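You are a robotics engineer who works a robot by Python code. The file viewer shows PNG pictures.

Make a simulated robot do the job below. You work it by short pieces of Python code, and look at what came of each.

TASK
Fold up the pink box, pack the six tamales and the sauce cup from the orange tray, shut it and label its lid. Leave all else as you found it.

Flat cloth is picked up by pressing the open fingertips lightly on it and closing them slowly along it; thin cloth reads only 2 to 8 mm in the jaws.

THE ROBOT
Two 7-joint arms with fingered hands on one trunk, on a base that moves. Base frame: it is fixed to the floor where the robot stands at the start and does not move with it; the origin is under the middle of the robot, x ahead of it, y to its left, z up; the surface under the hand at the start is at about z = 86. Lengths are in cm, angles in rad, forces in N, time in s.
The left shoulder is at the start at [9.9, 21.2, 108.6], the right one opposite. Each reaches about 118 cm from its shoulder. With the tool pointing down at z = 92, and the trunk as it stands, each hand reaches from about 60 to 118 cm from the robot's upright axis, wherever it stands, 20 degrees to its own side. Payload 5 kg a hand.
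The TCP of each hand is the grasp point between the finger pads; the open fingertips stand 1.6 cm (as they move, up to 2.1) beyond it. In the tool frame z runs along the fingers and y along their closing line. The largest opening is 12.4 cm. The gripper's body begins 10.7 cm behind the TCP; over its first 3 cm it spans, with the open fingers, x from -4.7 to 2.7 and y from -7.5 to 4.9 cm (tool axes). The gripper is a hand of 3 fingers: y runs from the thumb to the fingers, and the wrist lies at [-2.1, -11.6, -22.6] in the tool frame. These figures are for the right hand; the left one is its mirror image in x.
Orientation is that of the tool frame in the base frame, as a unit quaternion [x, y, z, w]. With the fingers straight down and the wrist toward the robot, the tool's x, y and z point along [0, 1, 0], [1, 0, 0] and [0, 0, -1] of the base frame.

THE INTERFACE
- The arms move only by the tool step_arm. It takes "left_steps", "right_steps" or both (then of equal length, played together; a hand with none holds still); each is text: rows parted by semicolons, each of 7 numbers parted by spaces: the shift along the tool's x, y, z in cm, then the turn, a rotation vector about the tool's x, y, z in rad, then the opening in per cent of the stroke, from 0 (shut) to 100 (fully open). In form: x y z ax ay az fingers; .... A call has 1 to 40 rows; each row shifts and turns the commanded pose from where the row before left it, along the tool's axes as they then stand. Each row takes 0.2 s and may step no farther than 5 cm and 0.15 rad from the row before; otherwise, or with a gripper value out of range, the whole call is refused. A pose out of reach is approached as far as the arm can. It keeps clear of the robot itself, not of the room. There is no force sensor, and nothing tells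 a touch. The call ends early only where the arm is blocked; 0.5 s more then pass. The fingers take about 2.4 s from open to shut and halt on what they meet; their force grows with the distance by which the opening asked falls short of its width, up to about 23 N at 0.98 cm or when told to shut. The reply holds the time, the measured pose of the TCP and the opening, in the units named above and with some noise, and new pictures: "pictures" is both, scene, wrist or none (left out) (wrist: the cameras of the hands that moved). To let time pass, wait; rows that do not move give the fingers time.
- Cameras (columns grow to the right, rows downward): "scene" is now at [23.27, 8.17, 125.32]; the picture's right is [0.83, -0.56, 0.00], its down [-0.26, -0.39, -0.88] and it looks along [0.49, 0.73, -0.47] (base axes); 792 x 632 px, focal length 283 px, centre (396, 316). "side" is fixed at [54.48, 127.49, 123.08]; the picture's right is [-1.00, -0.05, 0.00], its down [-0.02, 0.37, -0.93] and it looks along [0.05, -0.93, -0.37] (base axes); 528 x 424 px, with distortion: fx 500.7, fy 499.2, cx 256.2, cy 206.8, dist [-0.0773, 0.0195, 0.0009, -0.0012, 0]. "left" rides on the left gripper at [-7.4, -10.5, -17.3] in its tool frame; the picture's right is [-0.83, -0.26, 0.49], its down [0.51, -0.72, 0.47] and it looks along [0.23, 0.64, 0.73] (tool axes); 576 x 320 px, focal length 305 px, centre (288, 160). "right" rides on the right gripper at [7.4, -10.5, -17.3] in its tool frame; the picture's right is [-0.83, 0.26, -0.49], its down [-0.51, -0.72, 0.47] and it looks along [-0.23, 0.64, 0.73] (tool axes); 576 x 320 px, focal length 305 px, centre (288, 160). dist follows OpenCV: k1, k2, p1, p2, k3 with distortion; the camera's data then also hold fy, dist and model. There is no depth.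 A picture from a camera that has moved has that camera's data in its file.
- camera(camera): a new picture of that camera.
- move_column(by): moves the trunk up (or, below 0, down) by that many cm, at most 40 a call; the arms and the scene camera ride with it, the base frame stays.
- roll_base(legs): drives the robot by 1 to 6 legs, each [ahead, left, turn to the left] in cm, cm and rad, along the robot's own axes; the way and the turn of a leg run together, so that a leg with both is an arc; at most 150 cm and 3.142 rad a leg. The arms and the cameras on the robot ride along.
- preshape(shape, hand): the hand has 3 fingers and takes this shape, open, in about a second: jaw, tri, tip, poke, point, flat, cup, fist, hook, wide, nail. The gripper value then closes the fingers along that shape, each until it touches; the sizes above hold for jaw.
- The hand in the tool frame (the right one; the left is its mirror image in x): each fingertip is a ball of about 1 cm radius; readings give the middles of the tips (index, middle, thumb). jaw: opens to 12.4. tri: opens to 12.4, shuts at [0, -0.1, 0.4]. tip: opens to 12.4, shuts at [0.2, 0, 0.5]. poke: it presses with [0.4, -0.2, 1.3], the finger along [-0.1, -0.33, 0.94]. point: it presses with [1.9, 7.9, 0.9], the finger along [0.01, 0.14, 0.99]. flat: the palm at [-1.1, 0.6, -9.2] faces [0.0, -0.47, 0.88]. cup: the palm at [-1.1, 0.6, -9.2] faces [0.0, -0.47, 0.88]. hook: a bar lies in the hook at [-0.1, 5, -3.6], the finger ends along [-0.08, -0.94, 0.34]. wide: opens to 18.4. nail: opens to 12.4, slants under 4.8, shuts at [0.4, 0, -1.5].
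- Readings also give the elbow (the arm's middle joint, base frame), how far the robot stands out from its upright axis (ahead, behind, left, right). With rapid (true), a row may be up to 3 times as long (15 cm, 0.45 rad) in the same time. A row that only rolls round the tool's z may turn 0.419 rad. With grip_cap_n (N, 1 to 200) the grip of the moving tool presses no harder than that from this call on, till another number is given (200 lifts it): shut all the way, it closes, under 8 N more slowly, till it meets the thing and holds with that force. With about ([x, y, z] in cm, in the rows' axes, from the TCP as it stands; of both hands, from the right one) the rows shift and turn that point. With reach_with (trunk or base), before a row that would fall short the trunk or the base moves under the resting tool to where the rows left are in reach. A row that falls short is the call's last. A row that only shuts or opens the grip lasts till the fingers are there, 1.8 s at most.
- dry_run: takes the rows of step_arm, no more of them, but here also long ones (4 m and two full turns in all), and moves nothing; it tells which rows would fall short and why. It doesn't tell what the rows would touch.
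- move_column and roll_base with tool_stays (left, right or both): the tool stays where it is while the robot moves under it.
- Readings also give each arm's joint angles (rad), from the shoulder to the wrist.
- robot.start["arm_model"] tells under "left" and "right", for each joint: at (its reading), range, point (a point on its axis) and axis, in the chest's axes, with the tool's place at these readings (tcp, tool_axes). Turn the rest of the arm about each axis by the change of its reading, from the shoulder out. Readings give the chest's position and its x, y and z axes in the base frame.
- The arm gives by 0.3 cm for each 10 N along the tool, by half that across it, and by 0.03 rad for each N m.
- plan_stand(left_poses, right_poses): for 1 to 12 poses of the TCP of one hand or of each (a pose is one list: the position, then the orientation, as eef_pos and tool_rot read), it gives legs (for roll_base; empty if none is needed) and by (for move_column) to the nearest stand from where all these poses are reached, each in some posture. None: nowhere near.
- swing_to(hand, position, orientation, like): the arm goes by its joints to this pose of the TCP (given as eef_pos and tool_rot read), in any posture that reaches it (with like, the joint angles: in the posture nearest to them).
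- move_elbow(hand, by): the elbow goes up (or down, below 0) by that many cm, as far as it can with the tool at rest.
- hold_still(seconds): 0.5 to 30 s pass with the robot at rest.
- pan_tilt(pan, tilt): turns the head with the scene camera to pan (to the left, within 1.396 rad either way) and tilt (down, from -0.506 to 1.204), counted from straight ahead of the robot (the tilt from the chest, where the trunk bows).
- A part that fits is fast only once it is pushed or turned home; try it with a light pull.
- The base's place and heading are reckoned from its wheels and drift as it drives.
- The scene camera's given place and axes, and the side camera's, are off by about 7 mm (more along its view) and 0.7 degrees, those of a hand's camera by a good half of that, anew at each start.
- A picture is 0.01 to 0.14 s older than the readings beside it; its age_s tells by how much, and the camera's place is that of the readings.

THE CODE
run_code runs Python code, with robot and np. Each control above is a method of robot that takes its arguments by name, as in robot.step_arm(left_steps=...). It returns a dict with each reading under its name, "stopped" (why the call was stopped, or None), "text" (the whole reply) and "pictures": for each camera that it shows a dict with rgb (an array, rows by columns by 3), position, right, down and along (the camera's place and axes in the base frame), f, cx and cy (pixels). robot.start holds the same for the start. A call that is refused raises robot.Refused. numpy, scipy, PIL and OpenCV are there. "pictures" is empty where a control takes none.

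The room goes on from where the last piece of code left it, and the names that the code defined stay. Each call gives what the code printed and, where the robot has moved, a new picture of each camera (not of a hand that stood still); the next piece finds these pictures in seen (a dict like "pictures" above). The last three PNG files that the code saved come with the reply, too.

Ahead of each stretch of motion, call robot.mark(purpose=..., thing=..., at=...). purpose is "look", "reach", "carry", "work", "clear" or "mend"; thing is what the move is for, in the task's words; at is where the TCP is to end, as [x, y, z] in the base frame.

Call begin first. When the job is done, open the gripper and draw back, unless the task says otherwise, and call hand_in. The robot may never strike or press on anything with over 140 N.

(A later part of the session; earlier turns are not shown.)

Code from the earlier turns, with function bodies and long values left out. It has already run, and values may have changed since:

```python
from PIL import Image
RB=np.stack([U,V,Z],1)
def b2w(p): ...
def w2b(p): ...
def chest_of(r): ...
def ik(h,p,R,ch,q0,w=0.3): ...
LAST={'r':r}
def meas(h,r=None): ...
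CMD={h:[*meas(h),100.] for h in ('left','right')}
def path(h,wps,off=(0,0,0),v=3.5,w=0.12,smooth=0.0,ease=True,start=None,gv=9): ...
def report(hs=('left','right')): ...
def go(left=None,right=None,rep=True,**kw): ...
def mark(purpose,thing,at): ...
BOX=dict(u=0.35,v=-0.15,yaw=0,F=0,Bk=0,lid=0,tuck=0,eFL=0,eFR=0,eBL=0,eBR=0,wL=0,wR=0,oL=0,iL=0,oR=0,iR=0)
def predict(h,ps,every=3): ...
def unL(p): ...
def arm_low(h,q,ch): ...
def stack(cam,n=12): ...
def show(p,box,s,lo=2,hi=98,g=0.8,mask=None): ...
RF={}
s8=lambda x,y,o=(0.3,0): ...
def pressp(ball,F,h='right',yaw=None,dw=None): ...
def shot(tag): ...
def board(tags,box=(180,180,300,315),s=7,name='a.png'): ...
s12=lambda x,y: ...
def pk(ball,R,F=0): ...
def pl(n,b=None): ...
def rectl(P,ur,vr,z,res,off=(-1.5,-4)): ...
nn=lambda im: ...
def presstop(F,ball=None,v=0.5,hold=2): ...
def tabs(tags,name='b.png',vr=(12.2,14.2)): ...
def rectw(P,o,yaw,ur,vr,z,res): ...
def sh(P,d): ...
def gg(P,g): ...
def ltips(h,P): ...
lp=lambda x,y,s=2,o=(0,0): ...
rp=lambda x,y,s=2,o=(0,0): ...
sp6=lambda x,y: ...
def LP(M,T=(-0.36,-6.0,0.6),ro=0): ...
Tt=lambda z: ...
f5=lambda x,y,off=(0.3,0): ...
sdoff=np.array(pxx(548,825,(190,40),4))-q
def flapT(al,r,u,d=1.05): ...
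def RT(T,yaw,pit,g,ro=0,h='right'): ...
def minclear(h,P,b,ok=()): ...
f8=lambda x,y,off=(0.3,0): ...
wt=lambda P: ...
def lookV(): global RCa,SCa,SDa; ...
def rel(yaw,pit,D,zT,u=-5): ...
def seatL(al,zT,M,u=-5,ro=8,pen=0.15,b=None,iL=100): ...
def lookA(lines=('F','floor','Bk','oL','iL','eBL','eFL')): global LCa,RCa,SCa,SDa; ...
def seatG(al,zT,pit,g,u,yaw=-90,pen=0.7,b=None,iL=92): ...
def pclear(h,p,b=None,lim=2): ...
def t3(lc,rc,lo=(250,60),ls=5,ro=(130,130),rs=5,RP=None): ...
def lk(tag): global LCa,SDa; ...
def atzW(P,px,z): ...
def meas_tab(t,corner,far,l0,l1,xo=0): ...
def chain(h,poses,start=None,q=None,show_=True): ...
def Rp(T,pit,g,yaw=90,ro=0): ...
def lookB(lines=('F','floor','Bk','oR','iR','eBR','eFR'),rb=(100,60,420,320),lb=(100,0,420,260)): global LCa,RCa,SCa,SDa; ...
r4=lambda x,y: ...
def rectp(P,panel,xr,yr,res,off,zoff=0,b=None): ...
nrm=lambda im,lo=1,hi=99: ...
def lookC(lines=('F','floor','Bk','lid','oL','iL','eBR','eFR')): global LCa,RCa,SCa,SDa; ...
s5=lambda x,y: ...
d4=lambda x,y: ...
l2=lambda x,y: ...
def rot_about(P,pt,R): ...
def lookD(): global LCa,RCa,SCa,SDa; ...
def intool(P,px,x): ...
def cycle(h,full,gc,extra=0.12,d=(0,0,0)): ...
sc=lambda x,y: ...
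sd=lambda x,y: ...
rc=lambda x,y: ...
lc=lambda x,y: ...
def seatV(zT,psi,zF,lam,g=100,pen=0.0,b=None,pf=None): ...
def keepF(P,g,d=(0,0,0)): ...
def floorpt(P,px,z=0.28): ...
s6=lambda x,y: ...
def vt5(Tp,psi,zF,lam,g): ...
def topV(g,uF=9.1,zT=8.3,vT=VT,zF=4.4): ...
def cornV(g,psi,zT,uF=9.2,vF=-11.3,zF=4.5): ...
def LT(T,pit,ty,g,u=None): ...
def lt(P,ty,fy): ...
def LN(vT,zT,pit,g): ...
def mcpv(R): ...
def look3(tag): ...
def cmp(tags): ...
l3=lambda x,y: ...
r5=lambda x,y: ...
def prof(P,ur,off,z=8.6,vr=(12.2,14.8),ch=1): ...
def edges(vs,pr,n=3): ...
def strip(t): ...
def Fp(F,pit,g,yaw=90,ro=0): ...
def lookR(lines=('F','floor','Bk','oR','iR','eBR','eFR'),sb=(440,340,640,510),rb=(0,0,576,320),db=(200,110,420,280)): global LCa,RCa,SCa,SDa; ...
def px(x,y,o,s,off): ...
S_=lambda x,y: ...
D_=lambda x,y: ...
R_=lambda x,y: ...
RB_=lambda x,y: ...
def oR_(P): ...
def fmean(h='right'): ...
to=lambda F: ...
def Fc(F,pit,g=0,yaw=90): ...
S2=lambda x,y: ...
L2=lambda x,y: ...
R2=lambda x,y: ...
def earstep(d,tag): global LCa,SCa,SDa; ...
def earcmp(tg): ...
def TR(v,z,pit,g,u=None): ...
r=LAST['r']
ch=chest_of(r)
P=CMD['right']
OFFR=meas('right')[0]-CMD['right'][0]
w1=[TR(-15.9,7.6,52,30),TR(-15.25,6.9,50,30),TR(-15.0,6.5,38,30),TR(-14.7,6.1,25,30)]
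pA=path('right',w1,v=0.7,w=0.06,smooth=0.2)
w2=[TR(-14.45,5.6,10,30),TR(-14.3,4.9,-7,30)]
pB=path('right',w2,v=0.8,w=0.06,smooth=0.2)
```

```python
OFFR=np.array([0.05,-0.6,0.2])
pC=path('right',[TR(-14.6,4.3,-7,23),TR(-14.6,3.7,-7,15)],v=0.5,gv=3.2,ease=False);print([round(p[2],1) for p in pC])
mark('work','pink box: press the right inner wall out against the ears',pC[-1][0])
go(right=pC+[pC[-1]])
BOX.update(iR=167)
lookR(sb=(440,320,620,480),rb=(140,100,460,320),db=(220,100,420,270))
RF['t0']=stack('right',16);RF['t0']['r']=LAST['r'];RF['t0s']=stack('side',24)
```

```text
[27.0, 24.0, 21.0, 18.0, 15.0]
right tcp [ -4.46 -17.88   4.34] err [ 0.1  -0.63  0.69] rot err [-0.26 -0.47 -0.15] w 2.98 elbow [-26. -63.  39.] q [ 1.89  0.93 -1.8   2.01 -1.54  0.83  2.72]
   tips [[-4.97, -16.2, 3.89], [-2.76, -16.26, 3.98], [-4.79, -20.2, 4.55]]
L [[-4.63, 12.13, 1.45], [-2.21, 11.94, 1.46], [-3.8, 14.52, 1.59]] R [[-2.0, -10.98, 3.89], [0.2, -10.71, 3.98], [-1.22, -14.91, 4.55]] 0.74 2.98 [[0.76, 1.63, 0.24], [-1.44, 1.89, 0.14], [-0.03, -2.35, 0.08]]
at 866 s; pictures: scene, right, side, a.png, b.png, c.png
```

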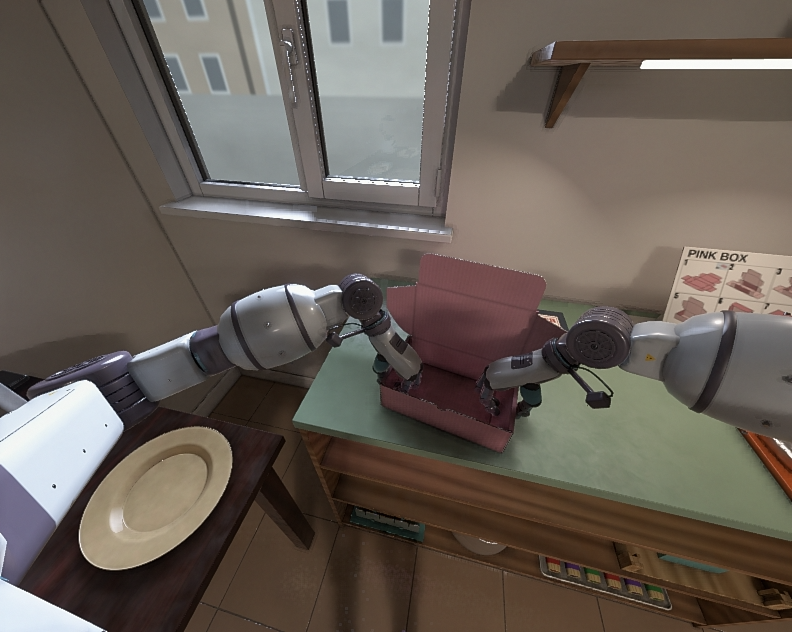

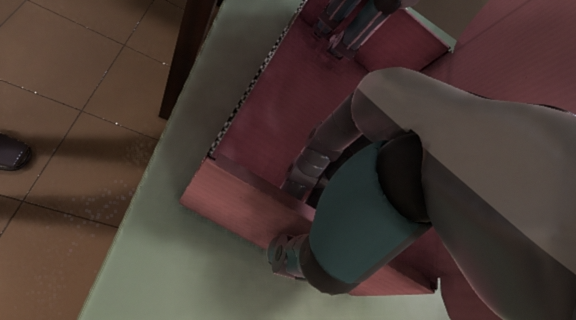

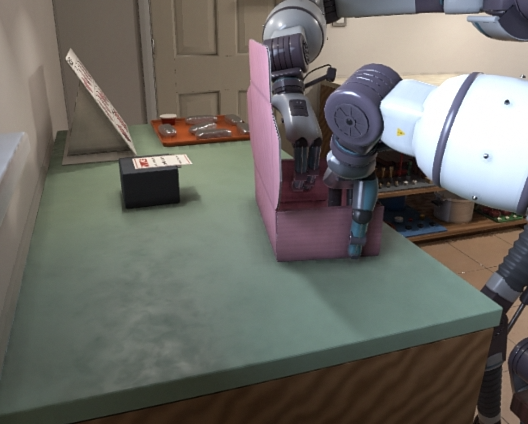

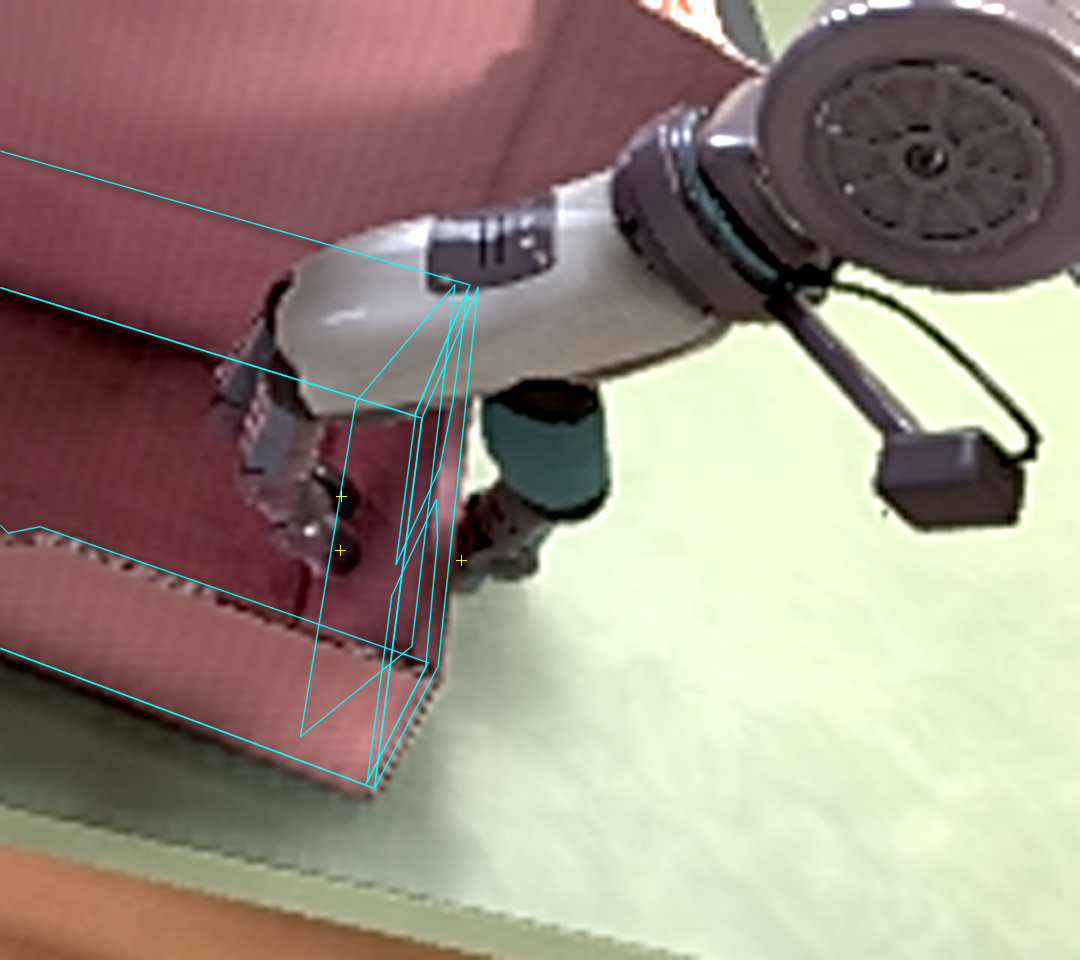

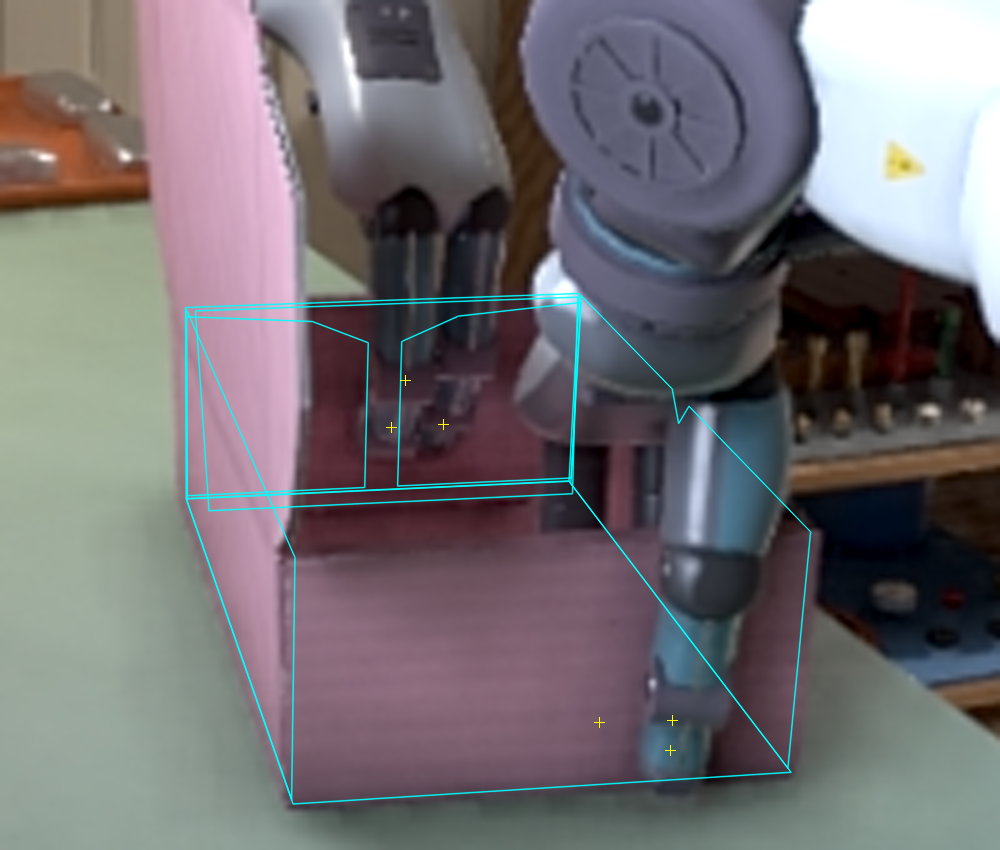

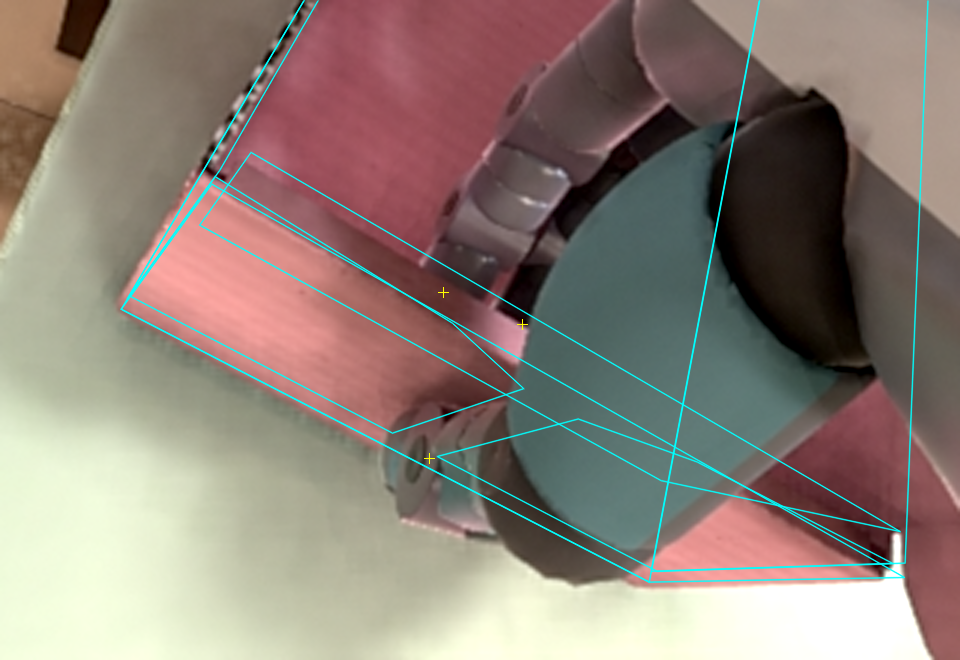

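```python
pC=path('right',[TR(-14.7,3.4,-7,10),TR(-14.8,3.1,-7,6)],v=0.35,gv=3,ease=False);print([round(p[2],1) for p in pC])
mark('work','pink box: press the right inner wall out against the ears',pC[-1][0])
go(right=pC+[gg(pC[-1],0)]*2)
BOX.update(iR=178)
lookR(sb=(440,320,620,480),rb=(140,100,460,320),db=(220,100,420,270))
RF['t1']=stack('right',16);RF['t1']['r']=LAST['r'];RF['t1s']=stack('side',24)
```

```text
[12.0, 9.0, 6.0]
right tcp [ -4.47 -18.03   4.14] err [ 0.2  -0.05  1.02] rot err [ 0.44 -0.53 -0.16] w 2.8 elbow [-26. -63.  39.] q [ 1.89  0.94 -1.8   2.01 -1.53  0.83  2.71]
   tips [[-4.99, -16.29, 3.67], [-2.69, -16.46, 3.68], [-4.86, -20.2, 4.13]]
L [[-4.64, 12.13, 1.45], [-2.22, 11.94, 1.46], [-3.81, 14.52, 1.59]] R [[-2.0, -11.07, 3.67], [0.3, -10.91, 3.68], [-1.3, -14.93, 4.13]] 0.74 2.8 [[0.78, 1.69, 0.27], [-1.52, 1.86, 0.26], [0.06, -2.19, 0.26]]
at 868 s; pictures: scene, side, a.png, b.png, c.png
```

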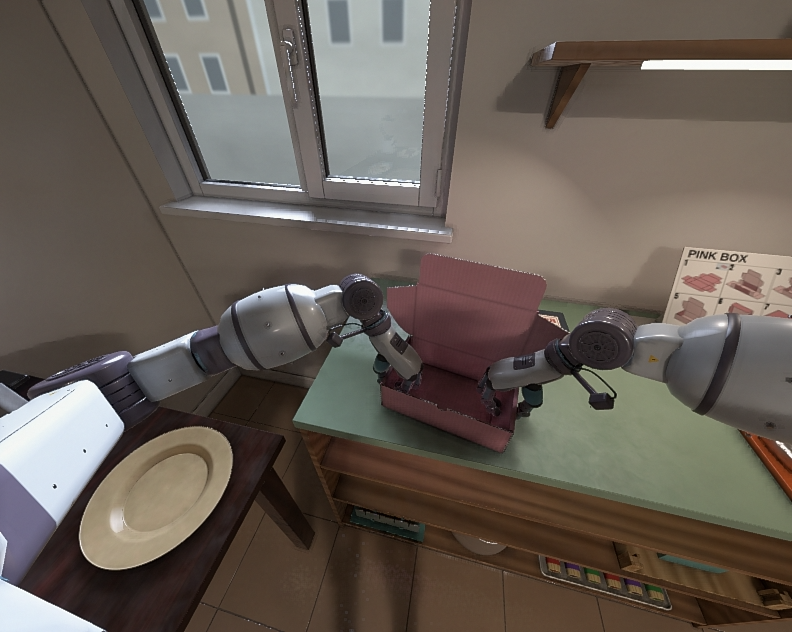

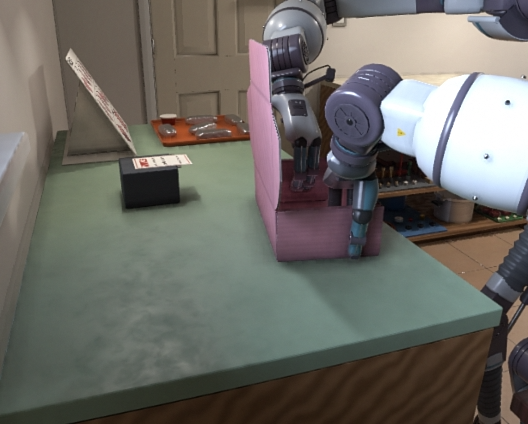

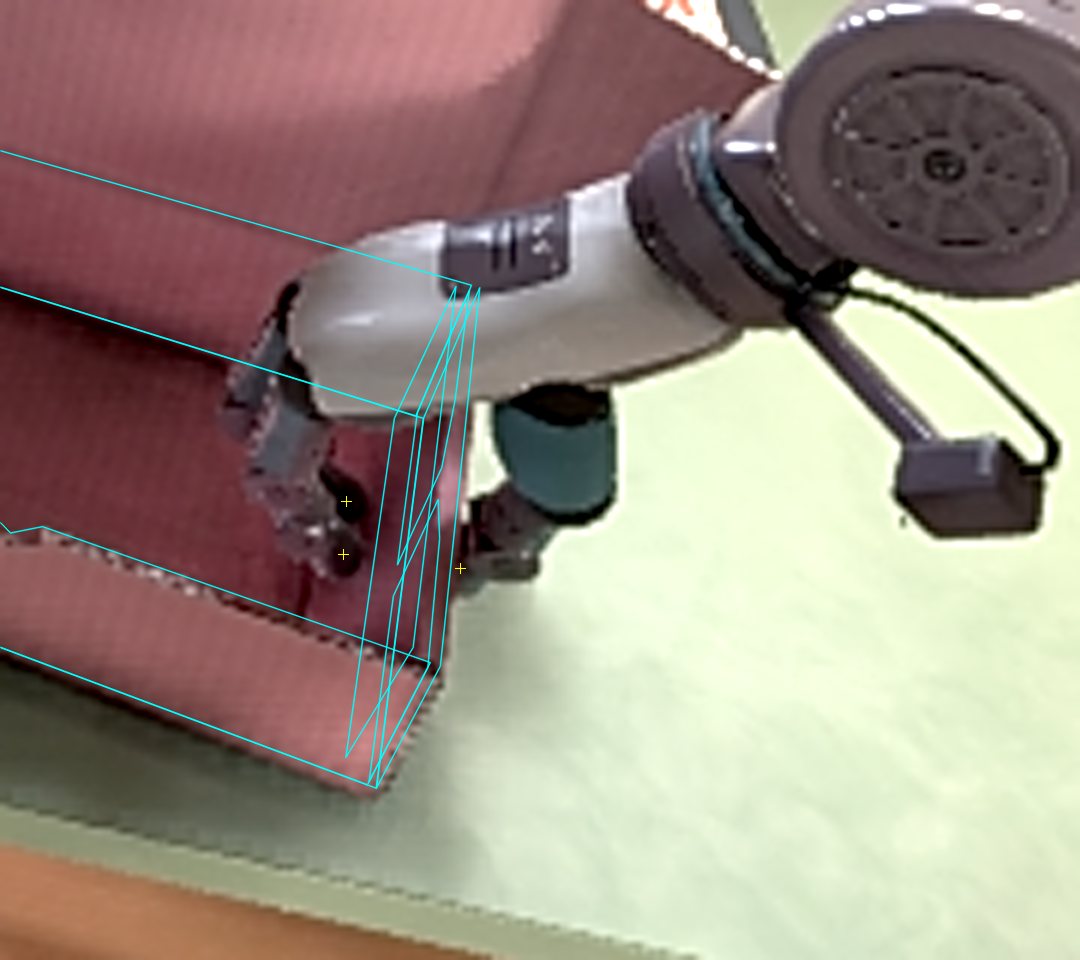

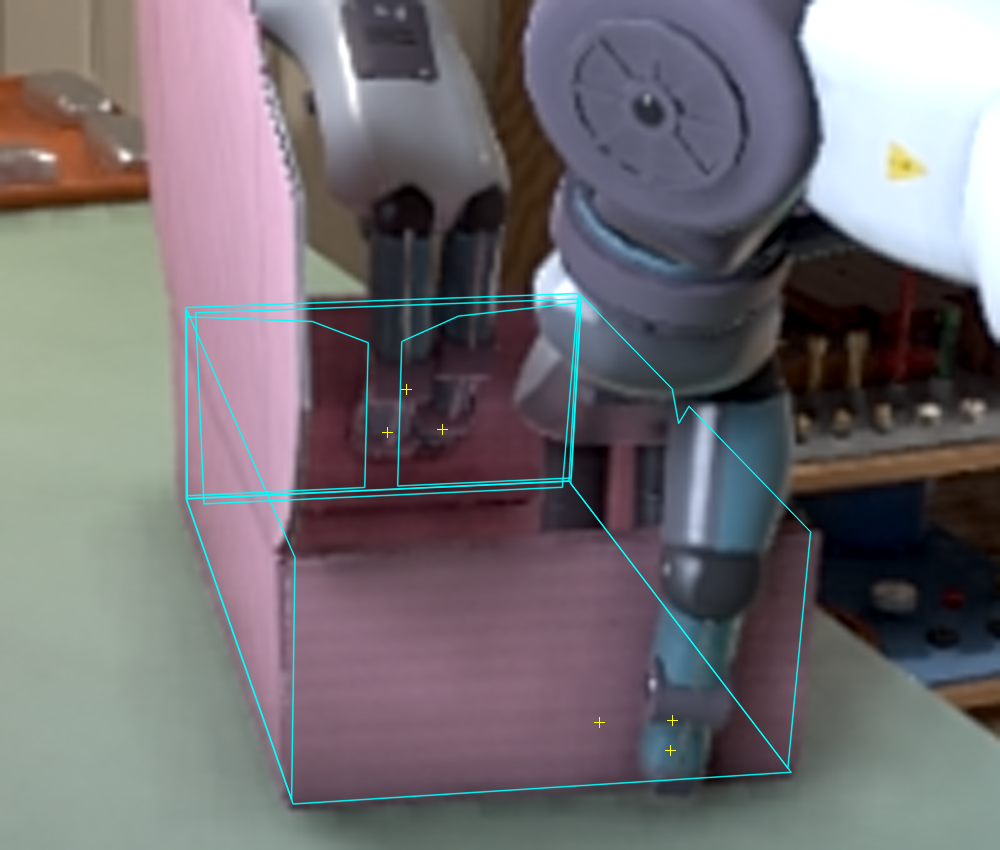

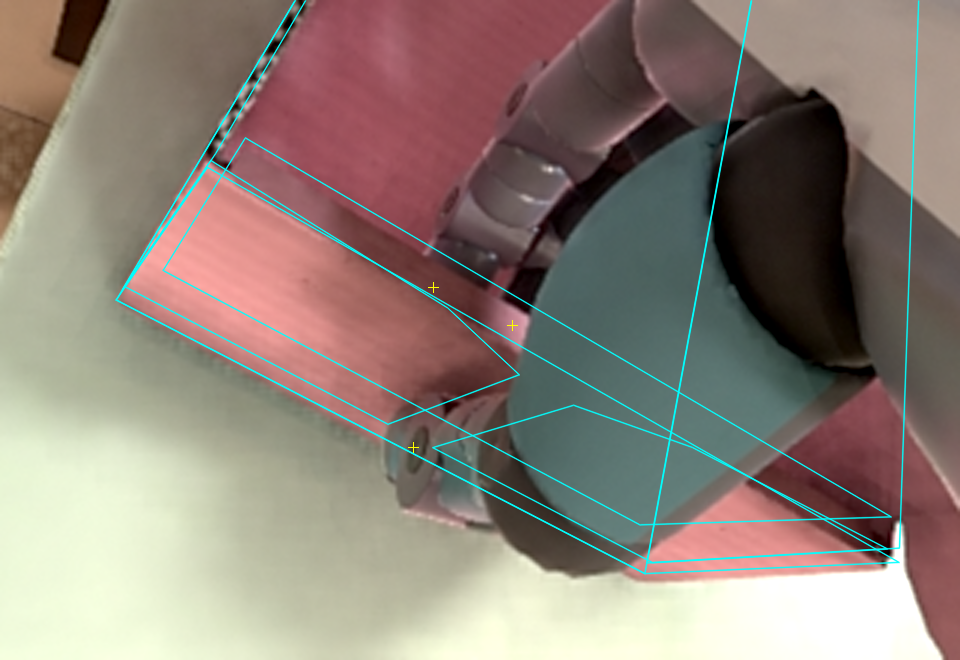

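```python
OFFR=np.array([0.05,-0.5,0.2])
a0=TR(-14.6,4.6,-7,25);mid=[(CMD['right'][0]+a0[0])/2,a0[1],25]
pC=[mid,a0]+path('right',[TR(-14.6,4.5,-7,15),TR(-14.7,4.35,-7,5)],v=0.5,gv=3.4,ease=False,start=a0);print([round(p[2],1) for p in pC])
mark('mend','pink box: press the right inner wall out against the ears',pC[-1][0])
go(right=pC+[gg(pC[-1],0)]*2)
print(LAST['r']['right_fingertips'])
lookR(sb=(440,320,620,480),rb=(140,100,460,320),db=(220,100,420,270))
RF['t1']=stack('right',16);RF['t1']['r']=LAST['r'];RF['t1s']=stack('side',24)
```

```text
[25, 25, 21.7, 18.3, 15.0, 11.7, 8.3, 5.0]
right tcp [ -4.41 -18.26   4.48] err [ 0.26 -0.21  0.1 ] rot err [ 0.47 -0.4   0.06] w 2.21 elbow [-27. -64.  39.] q [ 1.88  0.95 -1.79  2.01 -1.52  0.84  2.7 ]
   tips [[-4.94, -16.51, 4.02], [-2.54, -16.73, 3.99], [-4.76, -20.29, 4.36]]
[[0.78, 1.69, 0.27], [-1.62, 1.83, 0.29], [0.05, -2.04, 0.35]]
L [[-4.62, 12.13, 1.45], [-2.2, 11.94, 1.46], [-3.79, 14.52, 1.59]] R [[-1.92, -11.29, 4.02], [0.48, -11.15, 3.99], [-1.19, -15.0, 4.36]] 0.74 2.21 [[0.78, 1.69, 0.27], [-1.62, 1.83, 0.29], [0.05, -2.04, 0.35]]
at 870 s; pictures: scene, right, side, a.png, b.png, c.png
```

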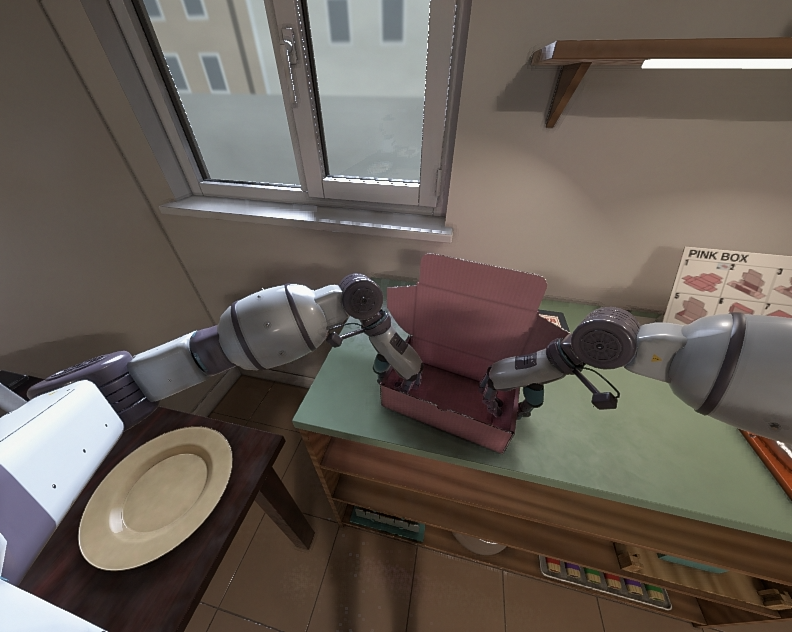

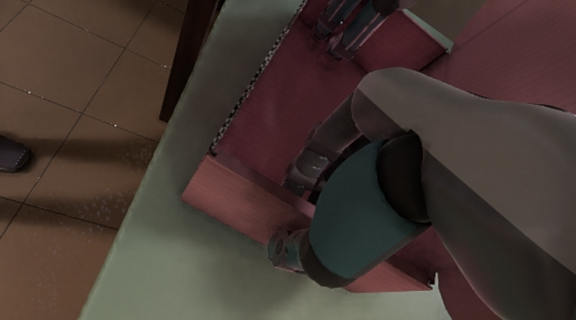

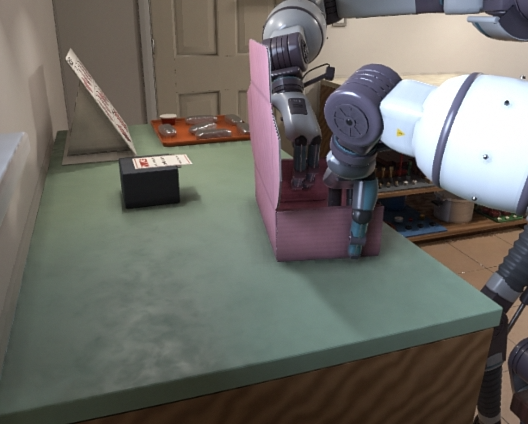

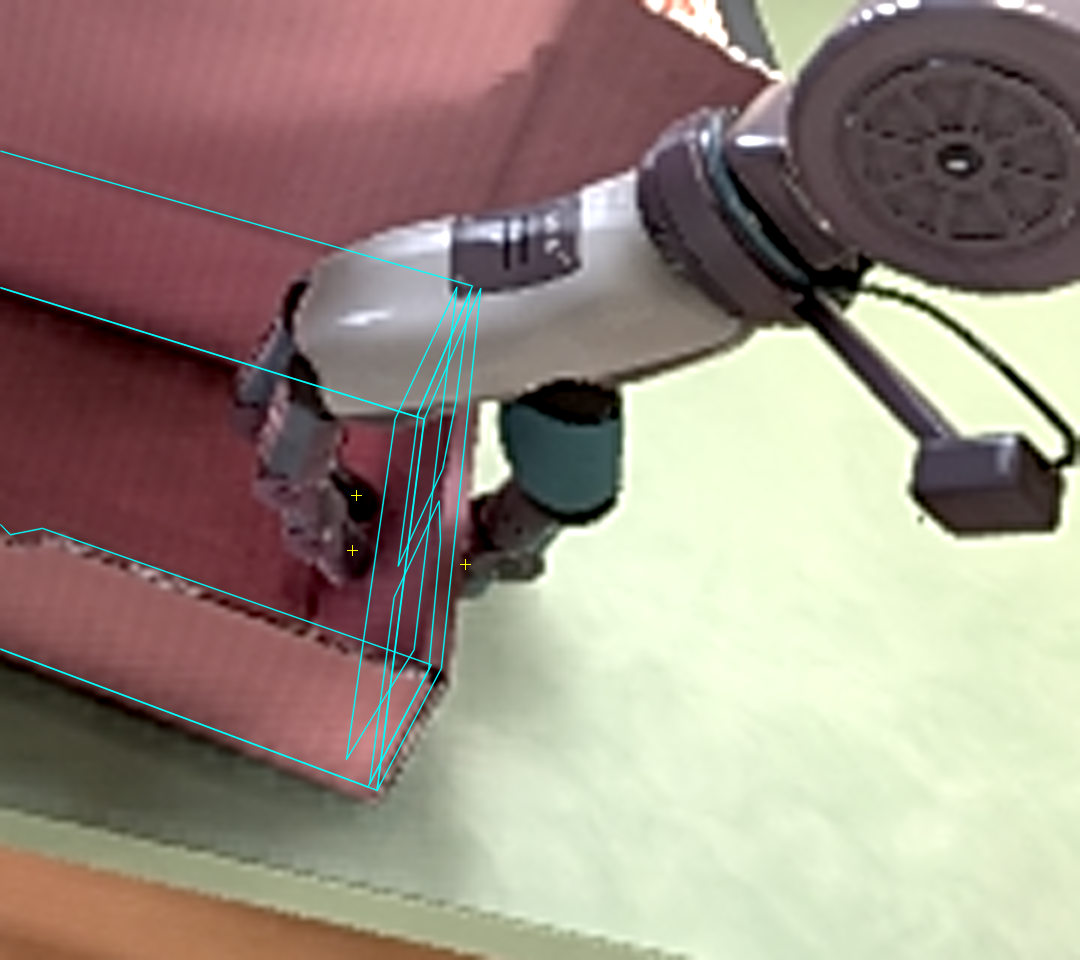

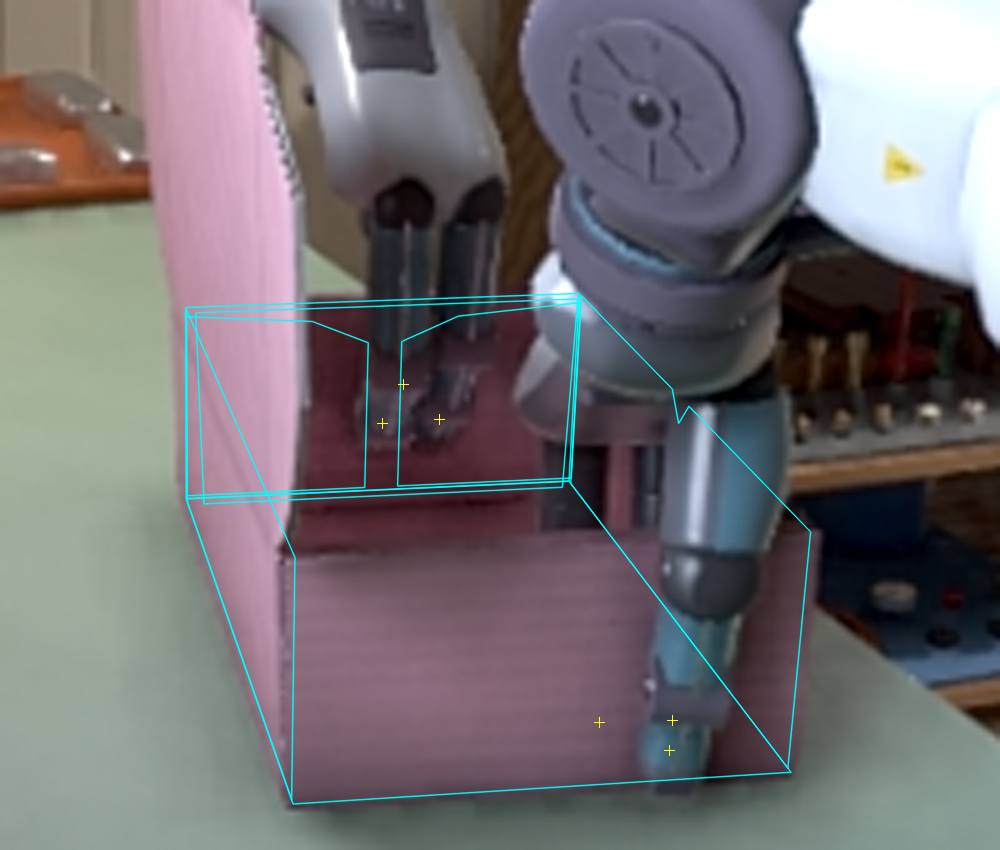

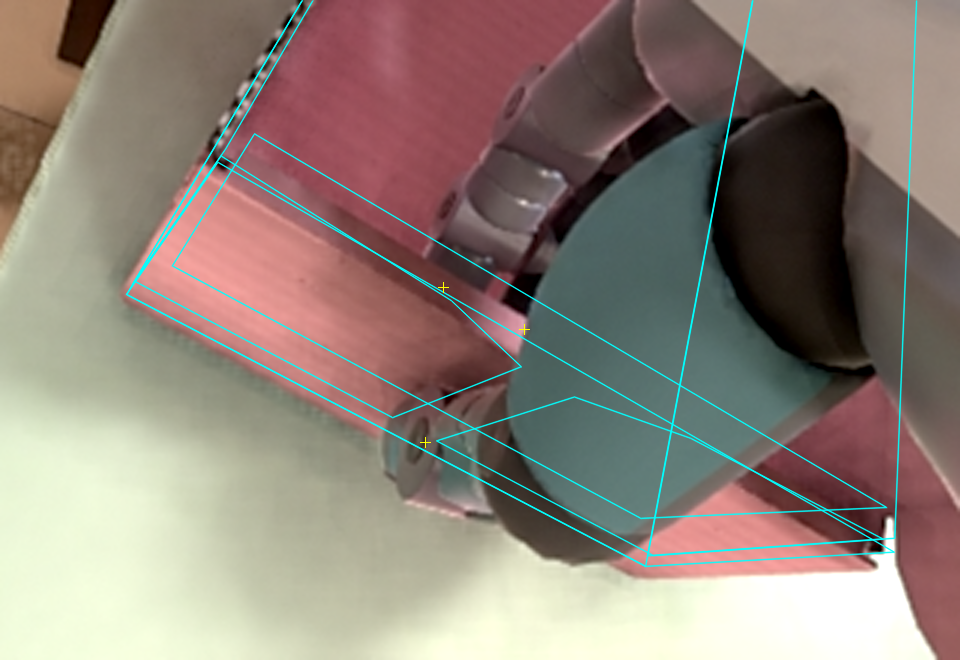

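```python
OFFR=np.array([0.1,-0.45,0.15])
a0=TR(-14.7,4.2,-8,25)
pA=[[(CMD['right'][0]+a0[0])/2,CMD['right'][1],25],a0]+path('right',[TR(-14.7,2.85,-10,25)],v=0.6,ease=False,start=a0)
pC=path('right',[TR(-14.65,2.65,-9,17),TR(-14.6,2.5,-5,10),TR(-14.65,2.45,-1,4)],v=0.5,gv=2.7,w=0.03,ease=False,start=pA[-1]);print([round(p[2],1) for p in pA+pC],[ltips('right',[p[0]+OFFR,p[1],p[2]])[0] for p in pA+pC])
mark('mend','pink box: press the right inner wall out against the ears',pC[-1][0])
go(right=pA+pC+[gg(pC[-1],0)]*2)
print(LAST['r']['right_fingertips'])
lookR(sb=(440,320,620,480),rb=(140,100,460,320),db=(220,100,420,270))
RF['t1']=stack('right',16);RF['t1']['r']=LAST['r'];RF['t1s']=stack('side',24)
```

```text
[25, 25, 25.0, 25.0, 25.0, 22.3, 19.7, 17.0, 14.4, 11.7, 9.1, 6.5, 4.0] [[-2.1, -10.2, 3.6], [-2.1, -9.6, 3.4], [-2.1, -9.6, 2.9], [-2.1, -9.6, 2.4], [-2.1, -9.6, 1.9], [-2.1, -9.9, 1.9], [-2.1, -10.2, 1.9], [-2.1, -10.5, 1.9], [-2.1, -10.8, 2.0], [-2.1, -11.1, 2.1], [-2.1, -11.4, 2.1], [-2.1, -11.7, 2.2], [-2.1, -12.1, 2.3]]
right tcp [ -4.44 -18.71   2.89] err [ 0.28 -0.57  0.21] rot err [-0.12 -0.35 -0.32] w 1.57 elbow [-28. -65.  38.] q [ 1.82  0.99 -1.77  2.   -1.47  0.74  2.59]
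   tips [[-5.06, -17.67, 2.65], [-2.66, -17.9, 2.63], [-4.59, -20.23, 2.72]]
[[0.77, 0.94, 0.22], [-1.63, 1.08, 0.25], [-0.08, -1.52, 0.2]]
L [[-4.62, 12.13, 1.44], [-2.2, 11.94, 1.45], [-3.79, 14.52, 1.58]] R [[-1.86, -12.45, 2.65], [0.54, -12.32, 2.63], [-1.03, -14.91, 2.72]] 0.74 1.57 [[0.77, 0.94, 0.22], [-1.63, 1.08, 0.25], [-0.08, -1.52, 0.2]]
at 874 s; pictures: scene, right, side, a.png, b.png, c.png
```

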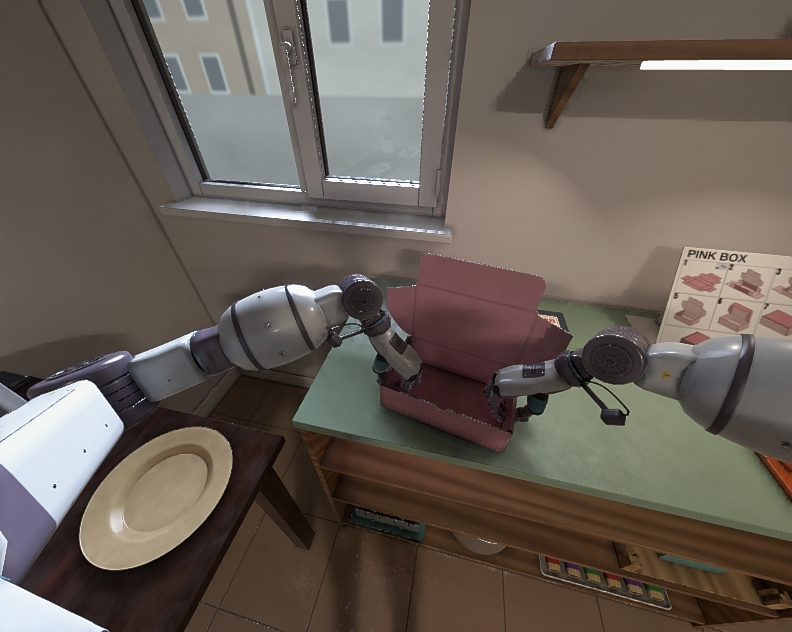

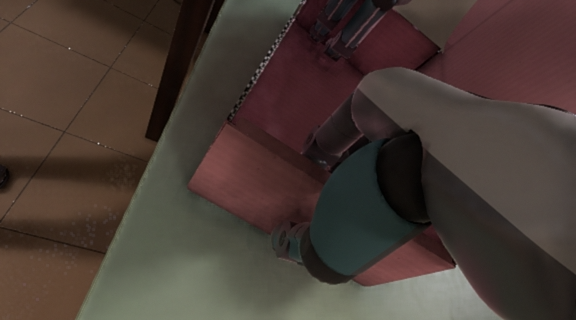

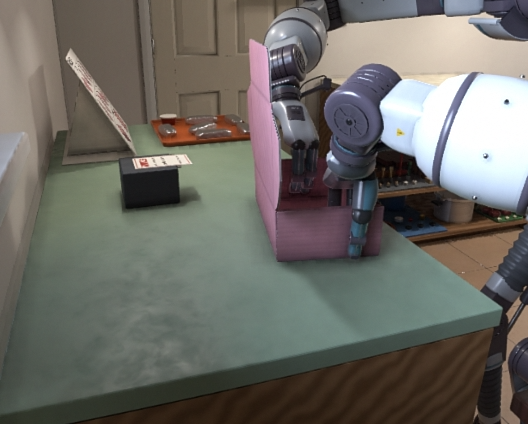

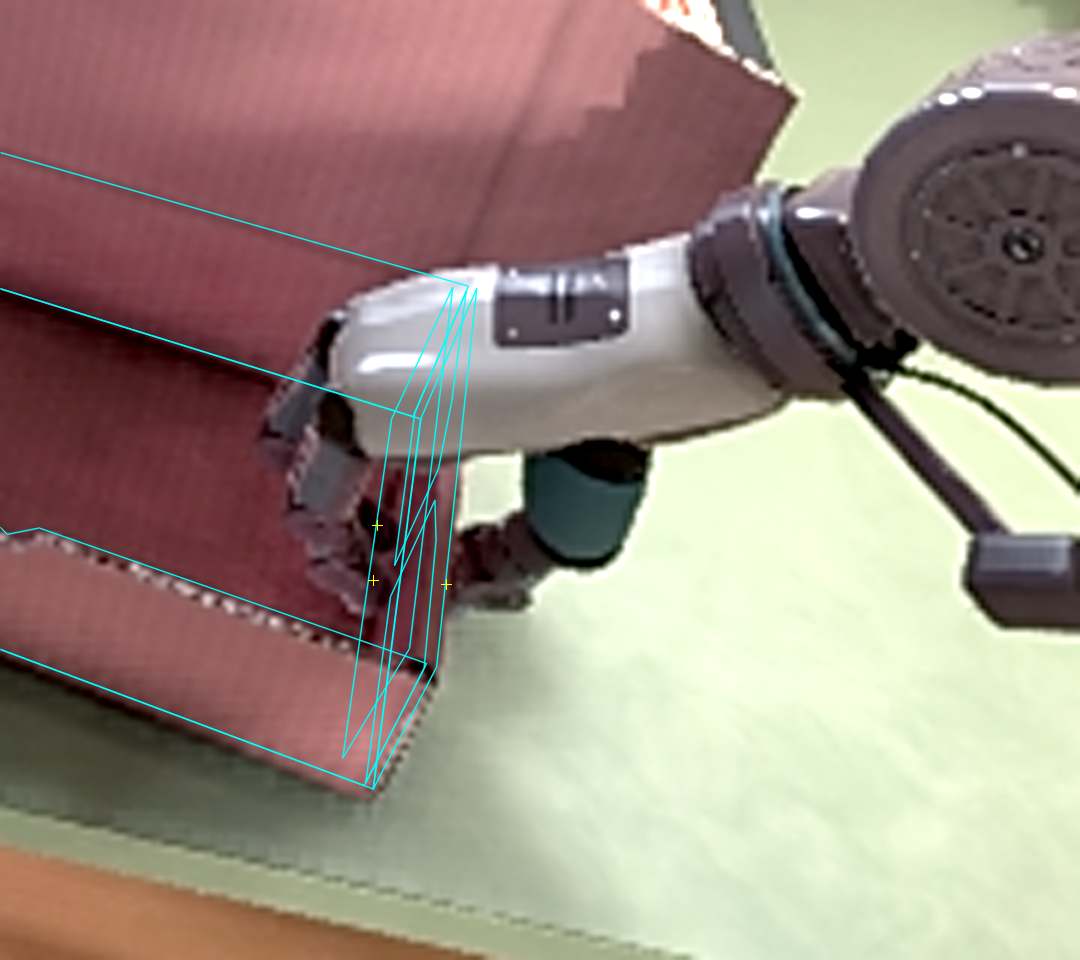

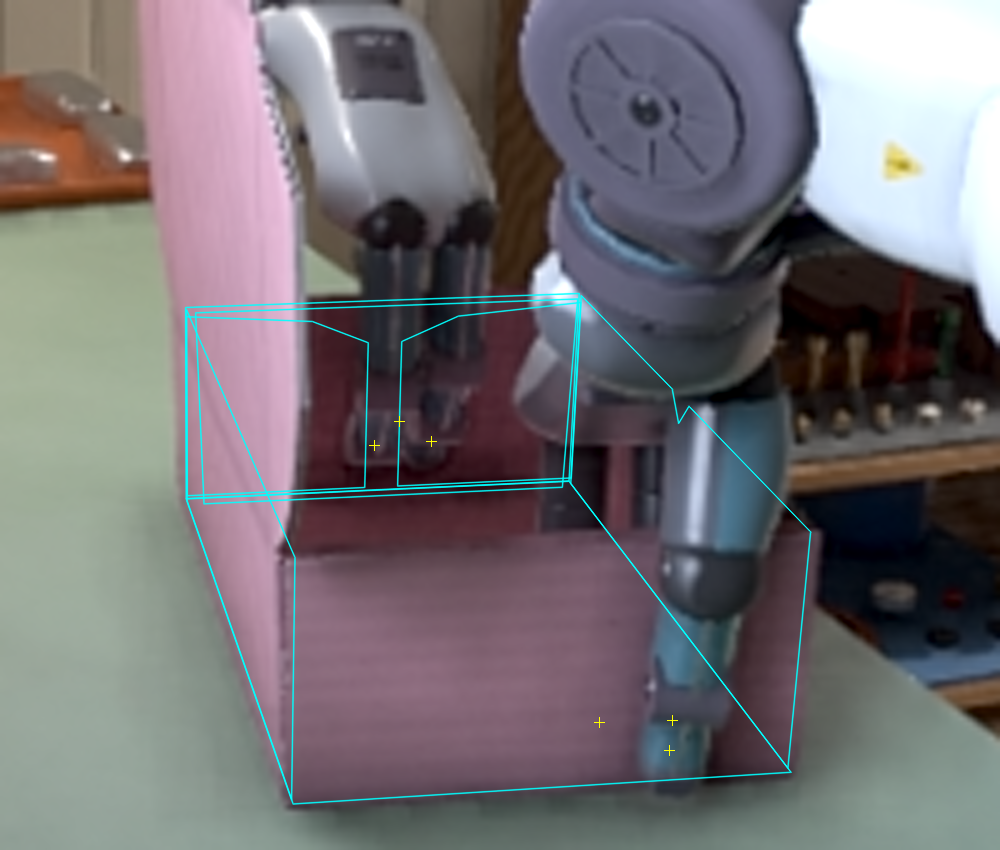

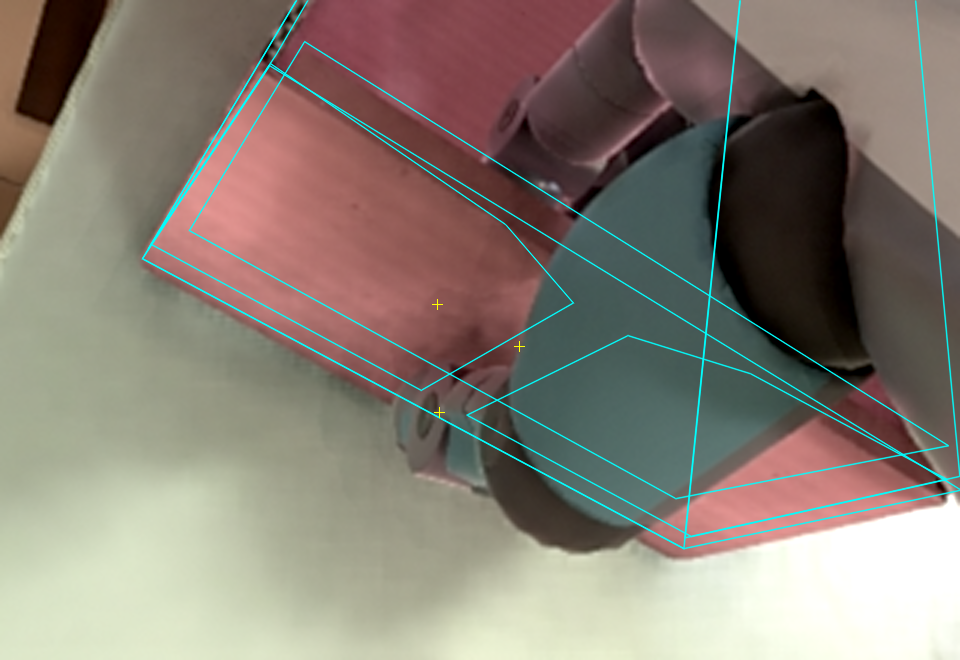

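```python
def profR(P,ur,off,z=8.6,vr=(-15.2,-12.0)):
    vs,pr,_=prof(P,ur,off,z,vr);C=unL(w2b(P['position']));return vs,pr,np.degrees(np.arctan2(C[2]-z,abs(C[1]+13.5)))
for ur in ((-7.0,-5.5),(-5.5,-4),(6.2,7.2)):
    vs,pr,el=profR(RF['t1'],ur,(-1.5,-4));print('R',ur,round(el,1),edges(vs,pr,3))
LCa=stack('left',16)
for ur in ((-7.2,-6.0),(3.4,4.6),(5,7)):
    vs,pr,el=prof(LCa,ur,(-9,-10),vr=(12.2,15));print('L',ur,round(el,1),edges(vs,pr,3))
vs,pr,el=prof(RF['t1s'],(5.0,7.0),sdoff,vr=(11,16.5));print('side L',el,edges(vs,pr,2))
Image.fromarray(np.hstack([show(RF['t1'],(205,100,305,180),7,hi=98),show(RF['t1'],(380,205,480,285),7,hi=98)])).save('a.png')
Image.fromarray(np.hstack([show(LCa,(235,130,335,210),7,hi=98),show(LCa,(60,235,160,315),7,hi=98)])).save('b.png')
SCa=stack('scene',20)
Image.fromarray(np.hstack([show(SCa,(370,355,430,415),11,hi=95),show(SCa,(480,395,540,455),11,hi=95)])).save('c.png')
```

```text
R (-7.0, -5.5) 48.8 [(-14.1, 0.077), (-13.3, 0.018), (-13.18, 0.108)]
R (-5.5, -4) 48.8 [(-14.16, 0.077), (-13.32, 0.016), (-13.2, 0.101)]
R (6.2, 7.2) 48.8 [(-14.62, 0.089), (-14.3, 0.182), (-13.64, 0.055)]
L (-7.2, -6.0) 59.7 [(12.42, 0.119), (12.64, 0.083), (13.64, 0.261)]
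L (3.4, 4.6) 59.7 [(12.76, 0.162), (12.86, 0.043), (13.62, 0.125)]
L (5, 7) 59.7 [(13.62, 0.075), (13.96, 0.055), (14.94, 0.048)]
side L 22.26912680849247 [(13.78, 0.02), (15.26, 0.008)]
at 874 s; pictures: a.png, b.png, c.png
```

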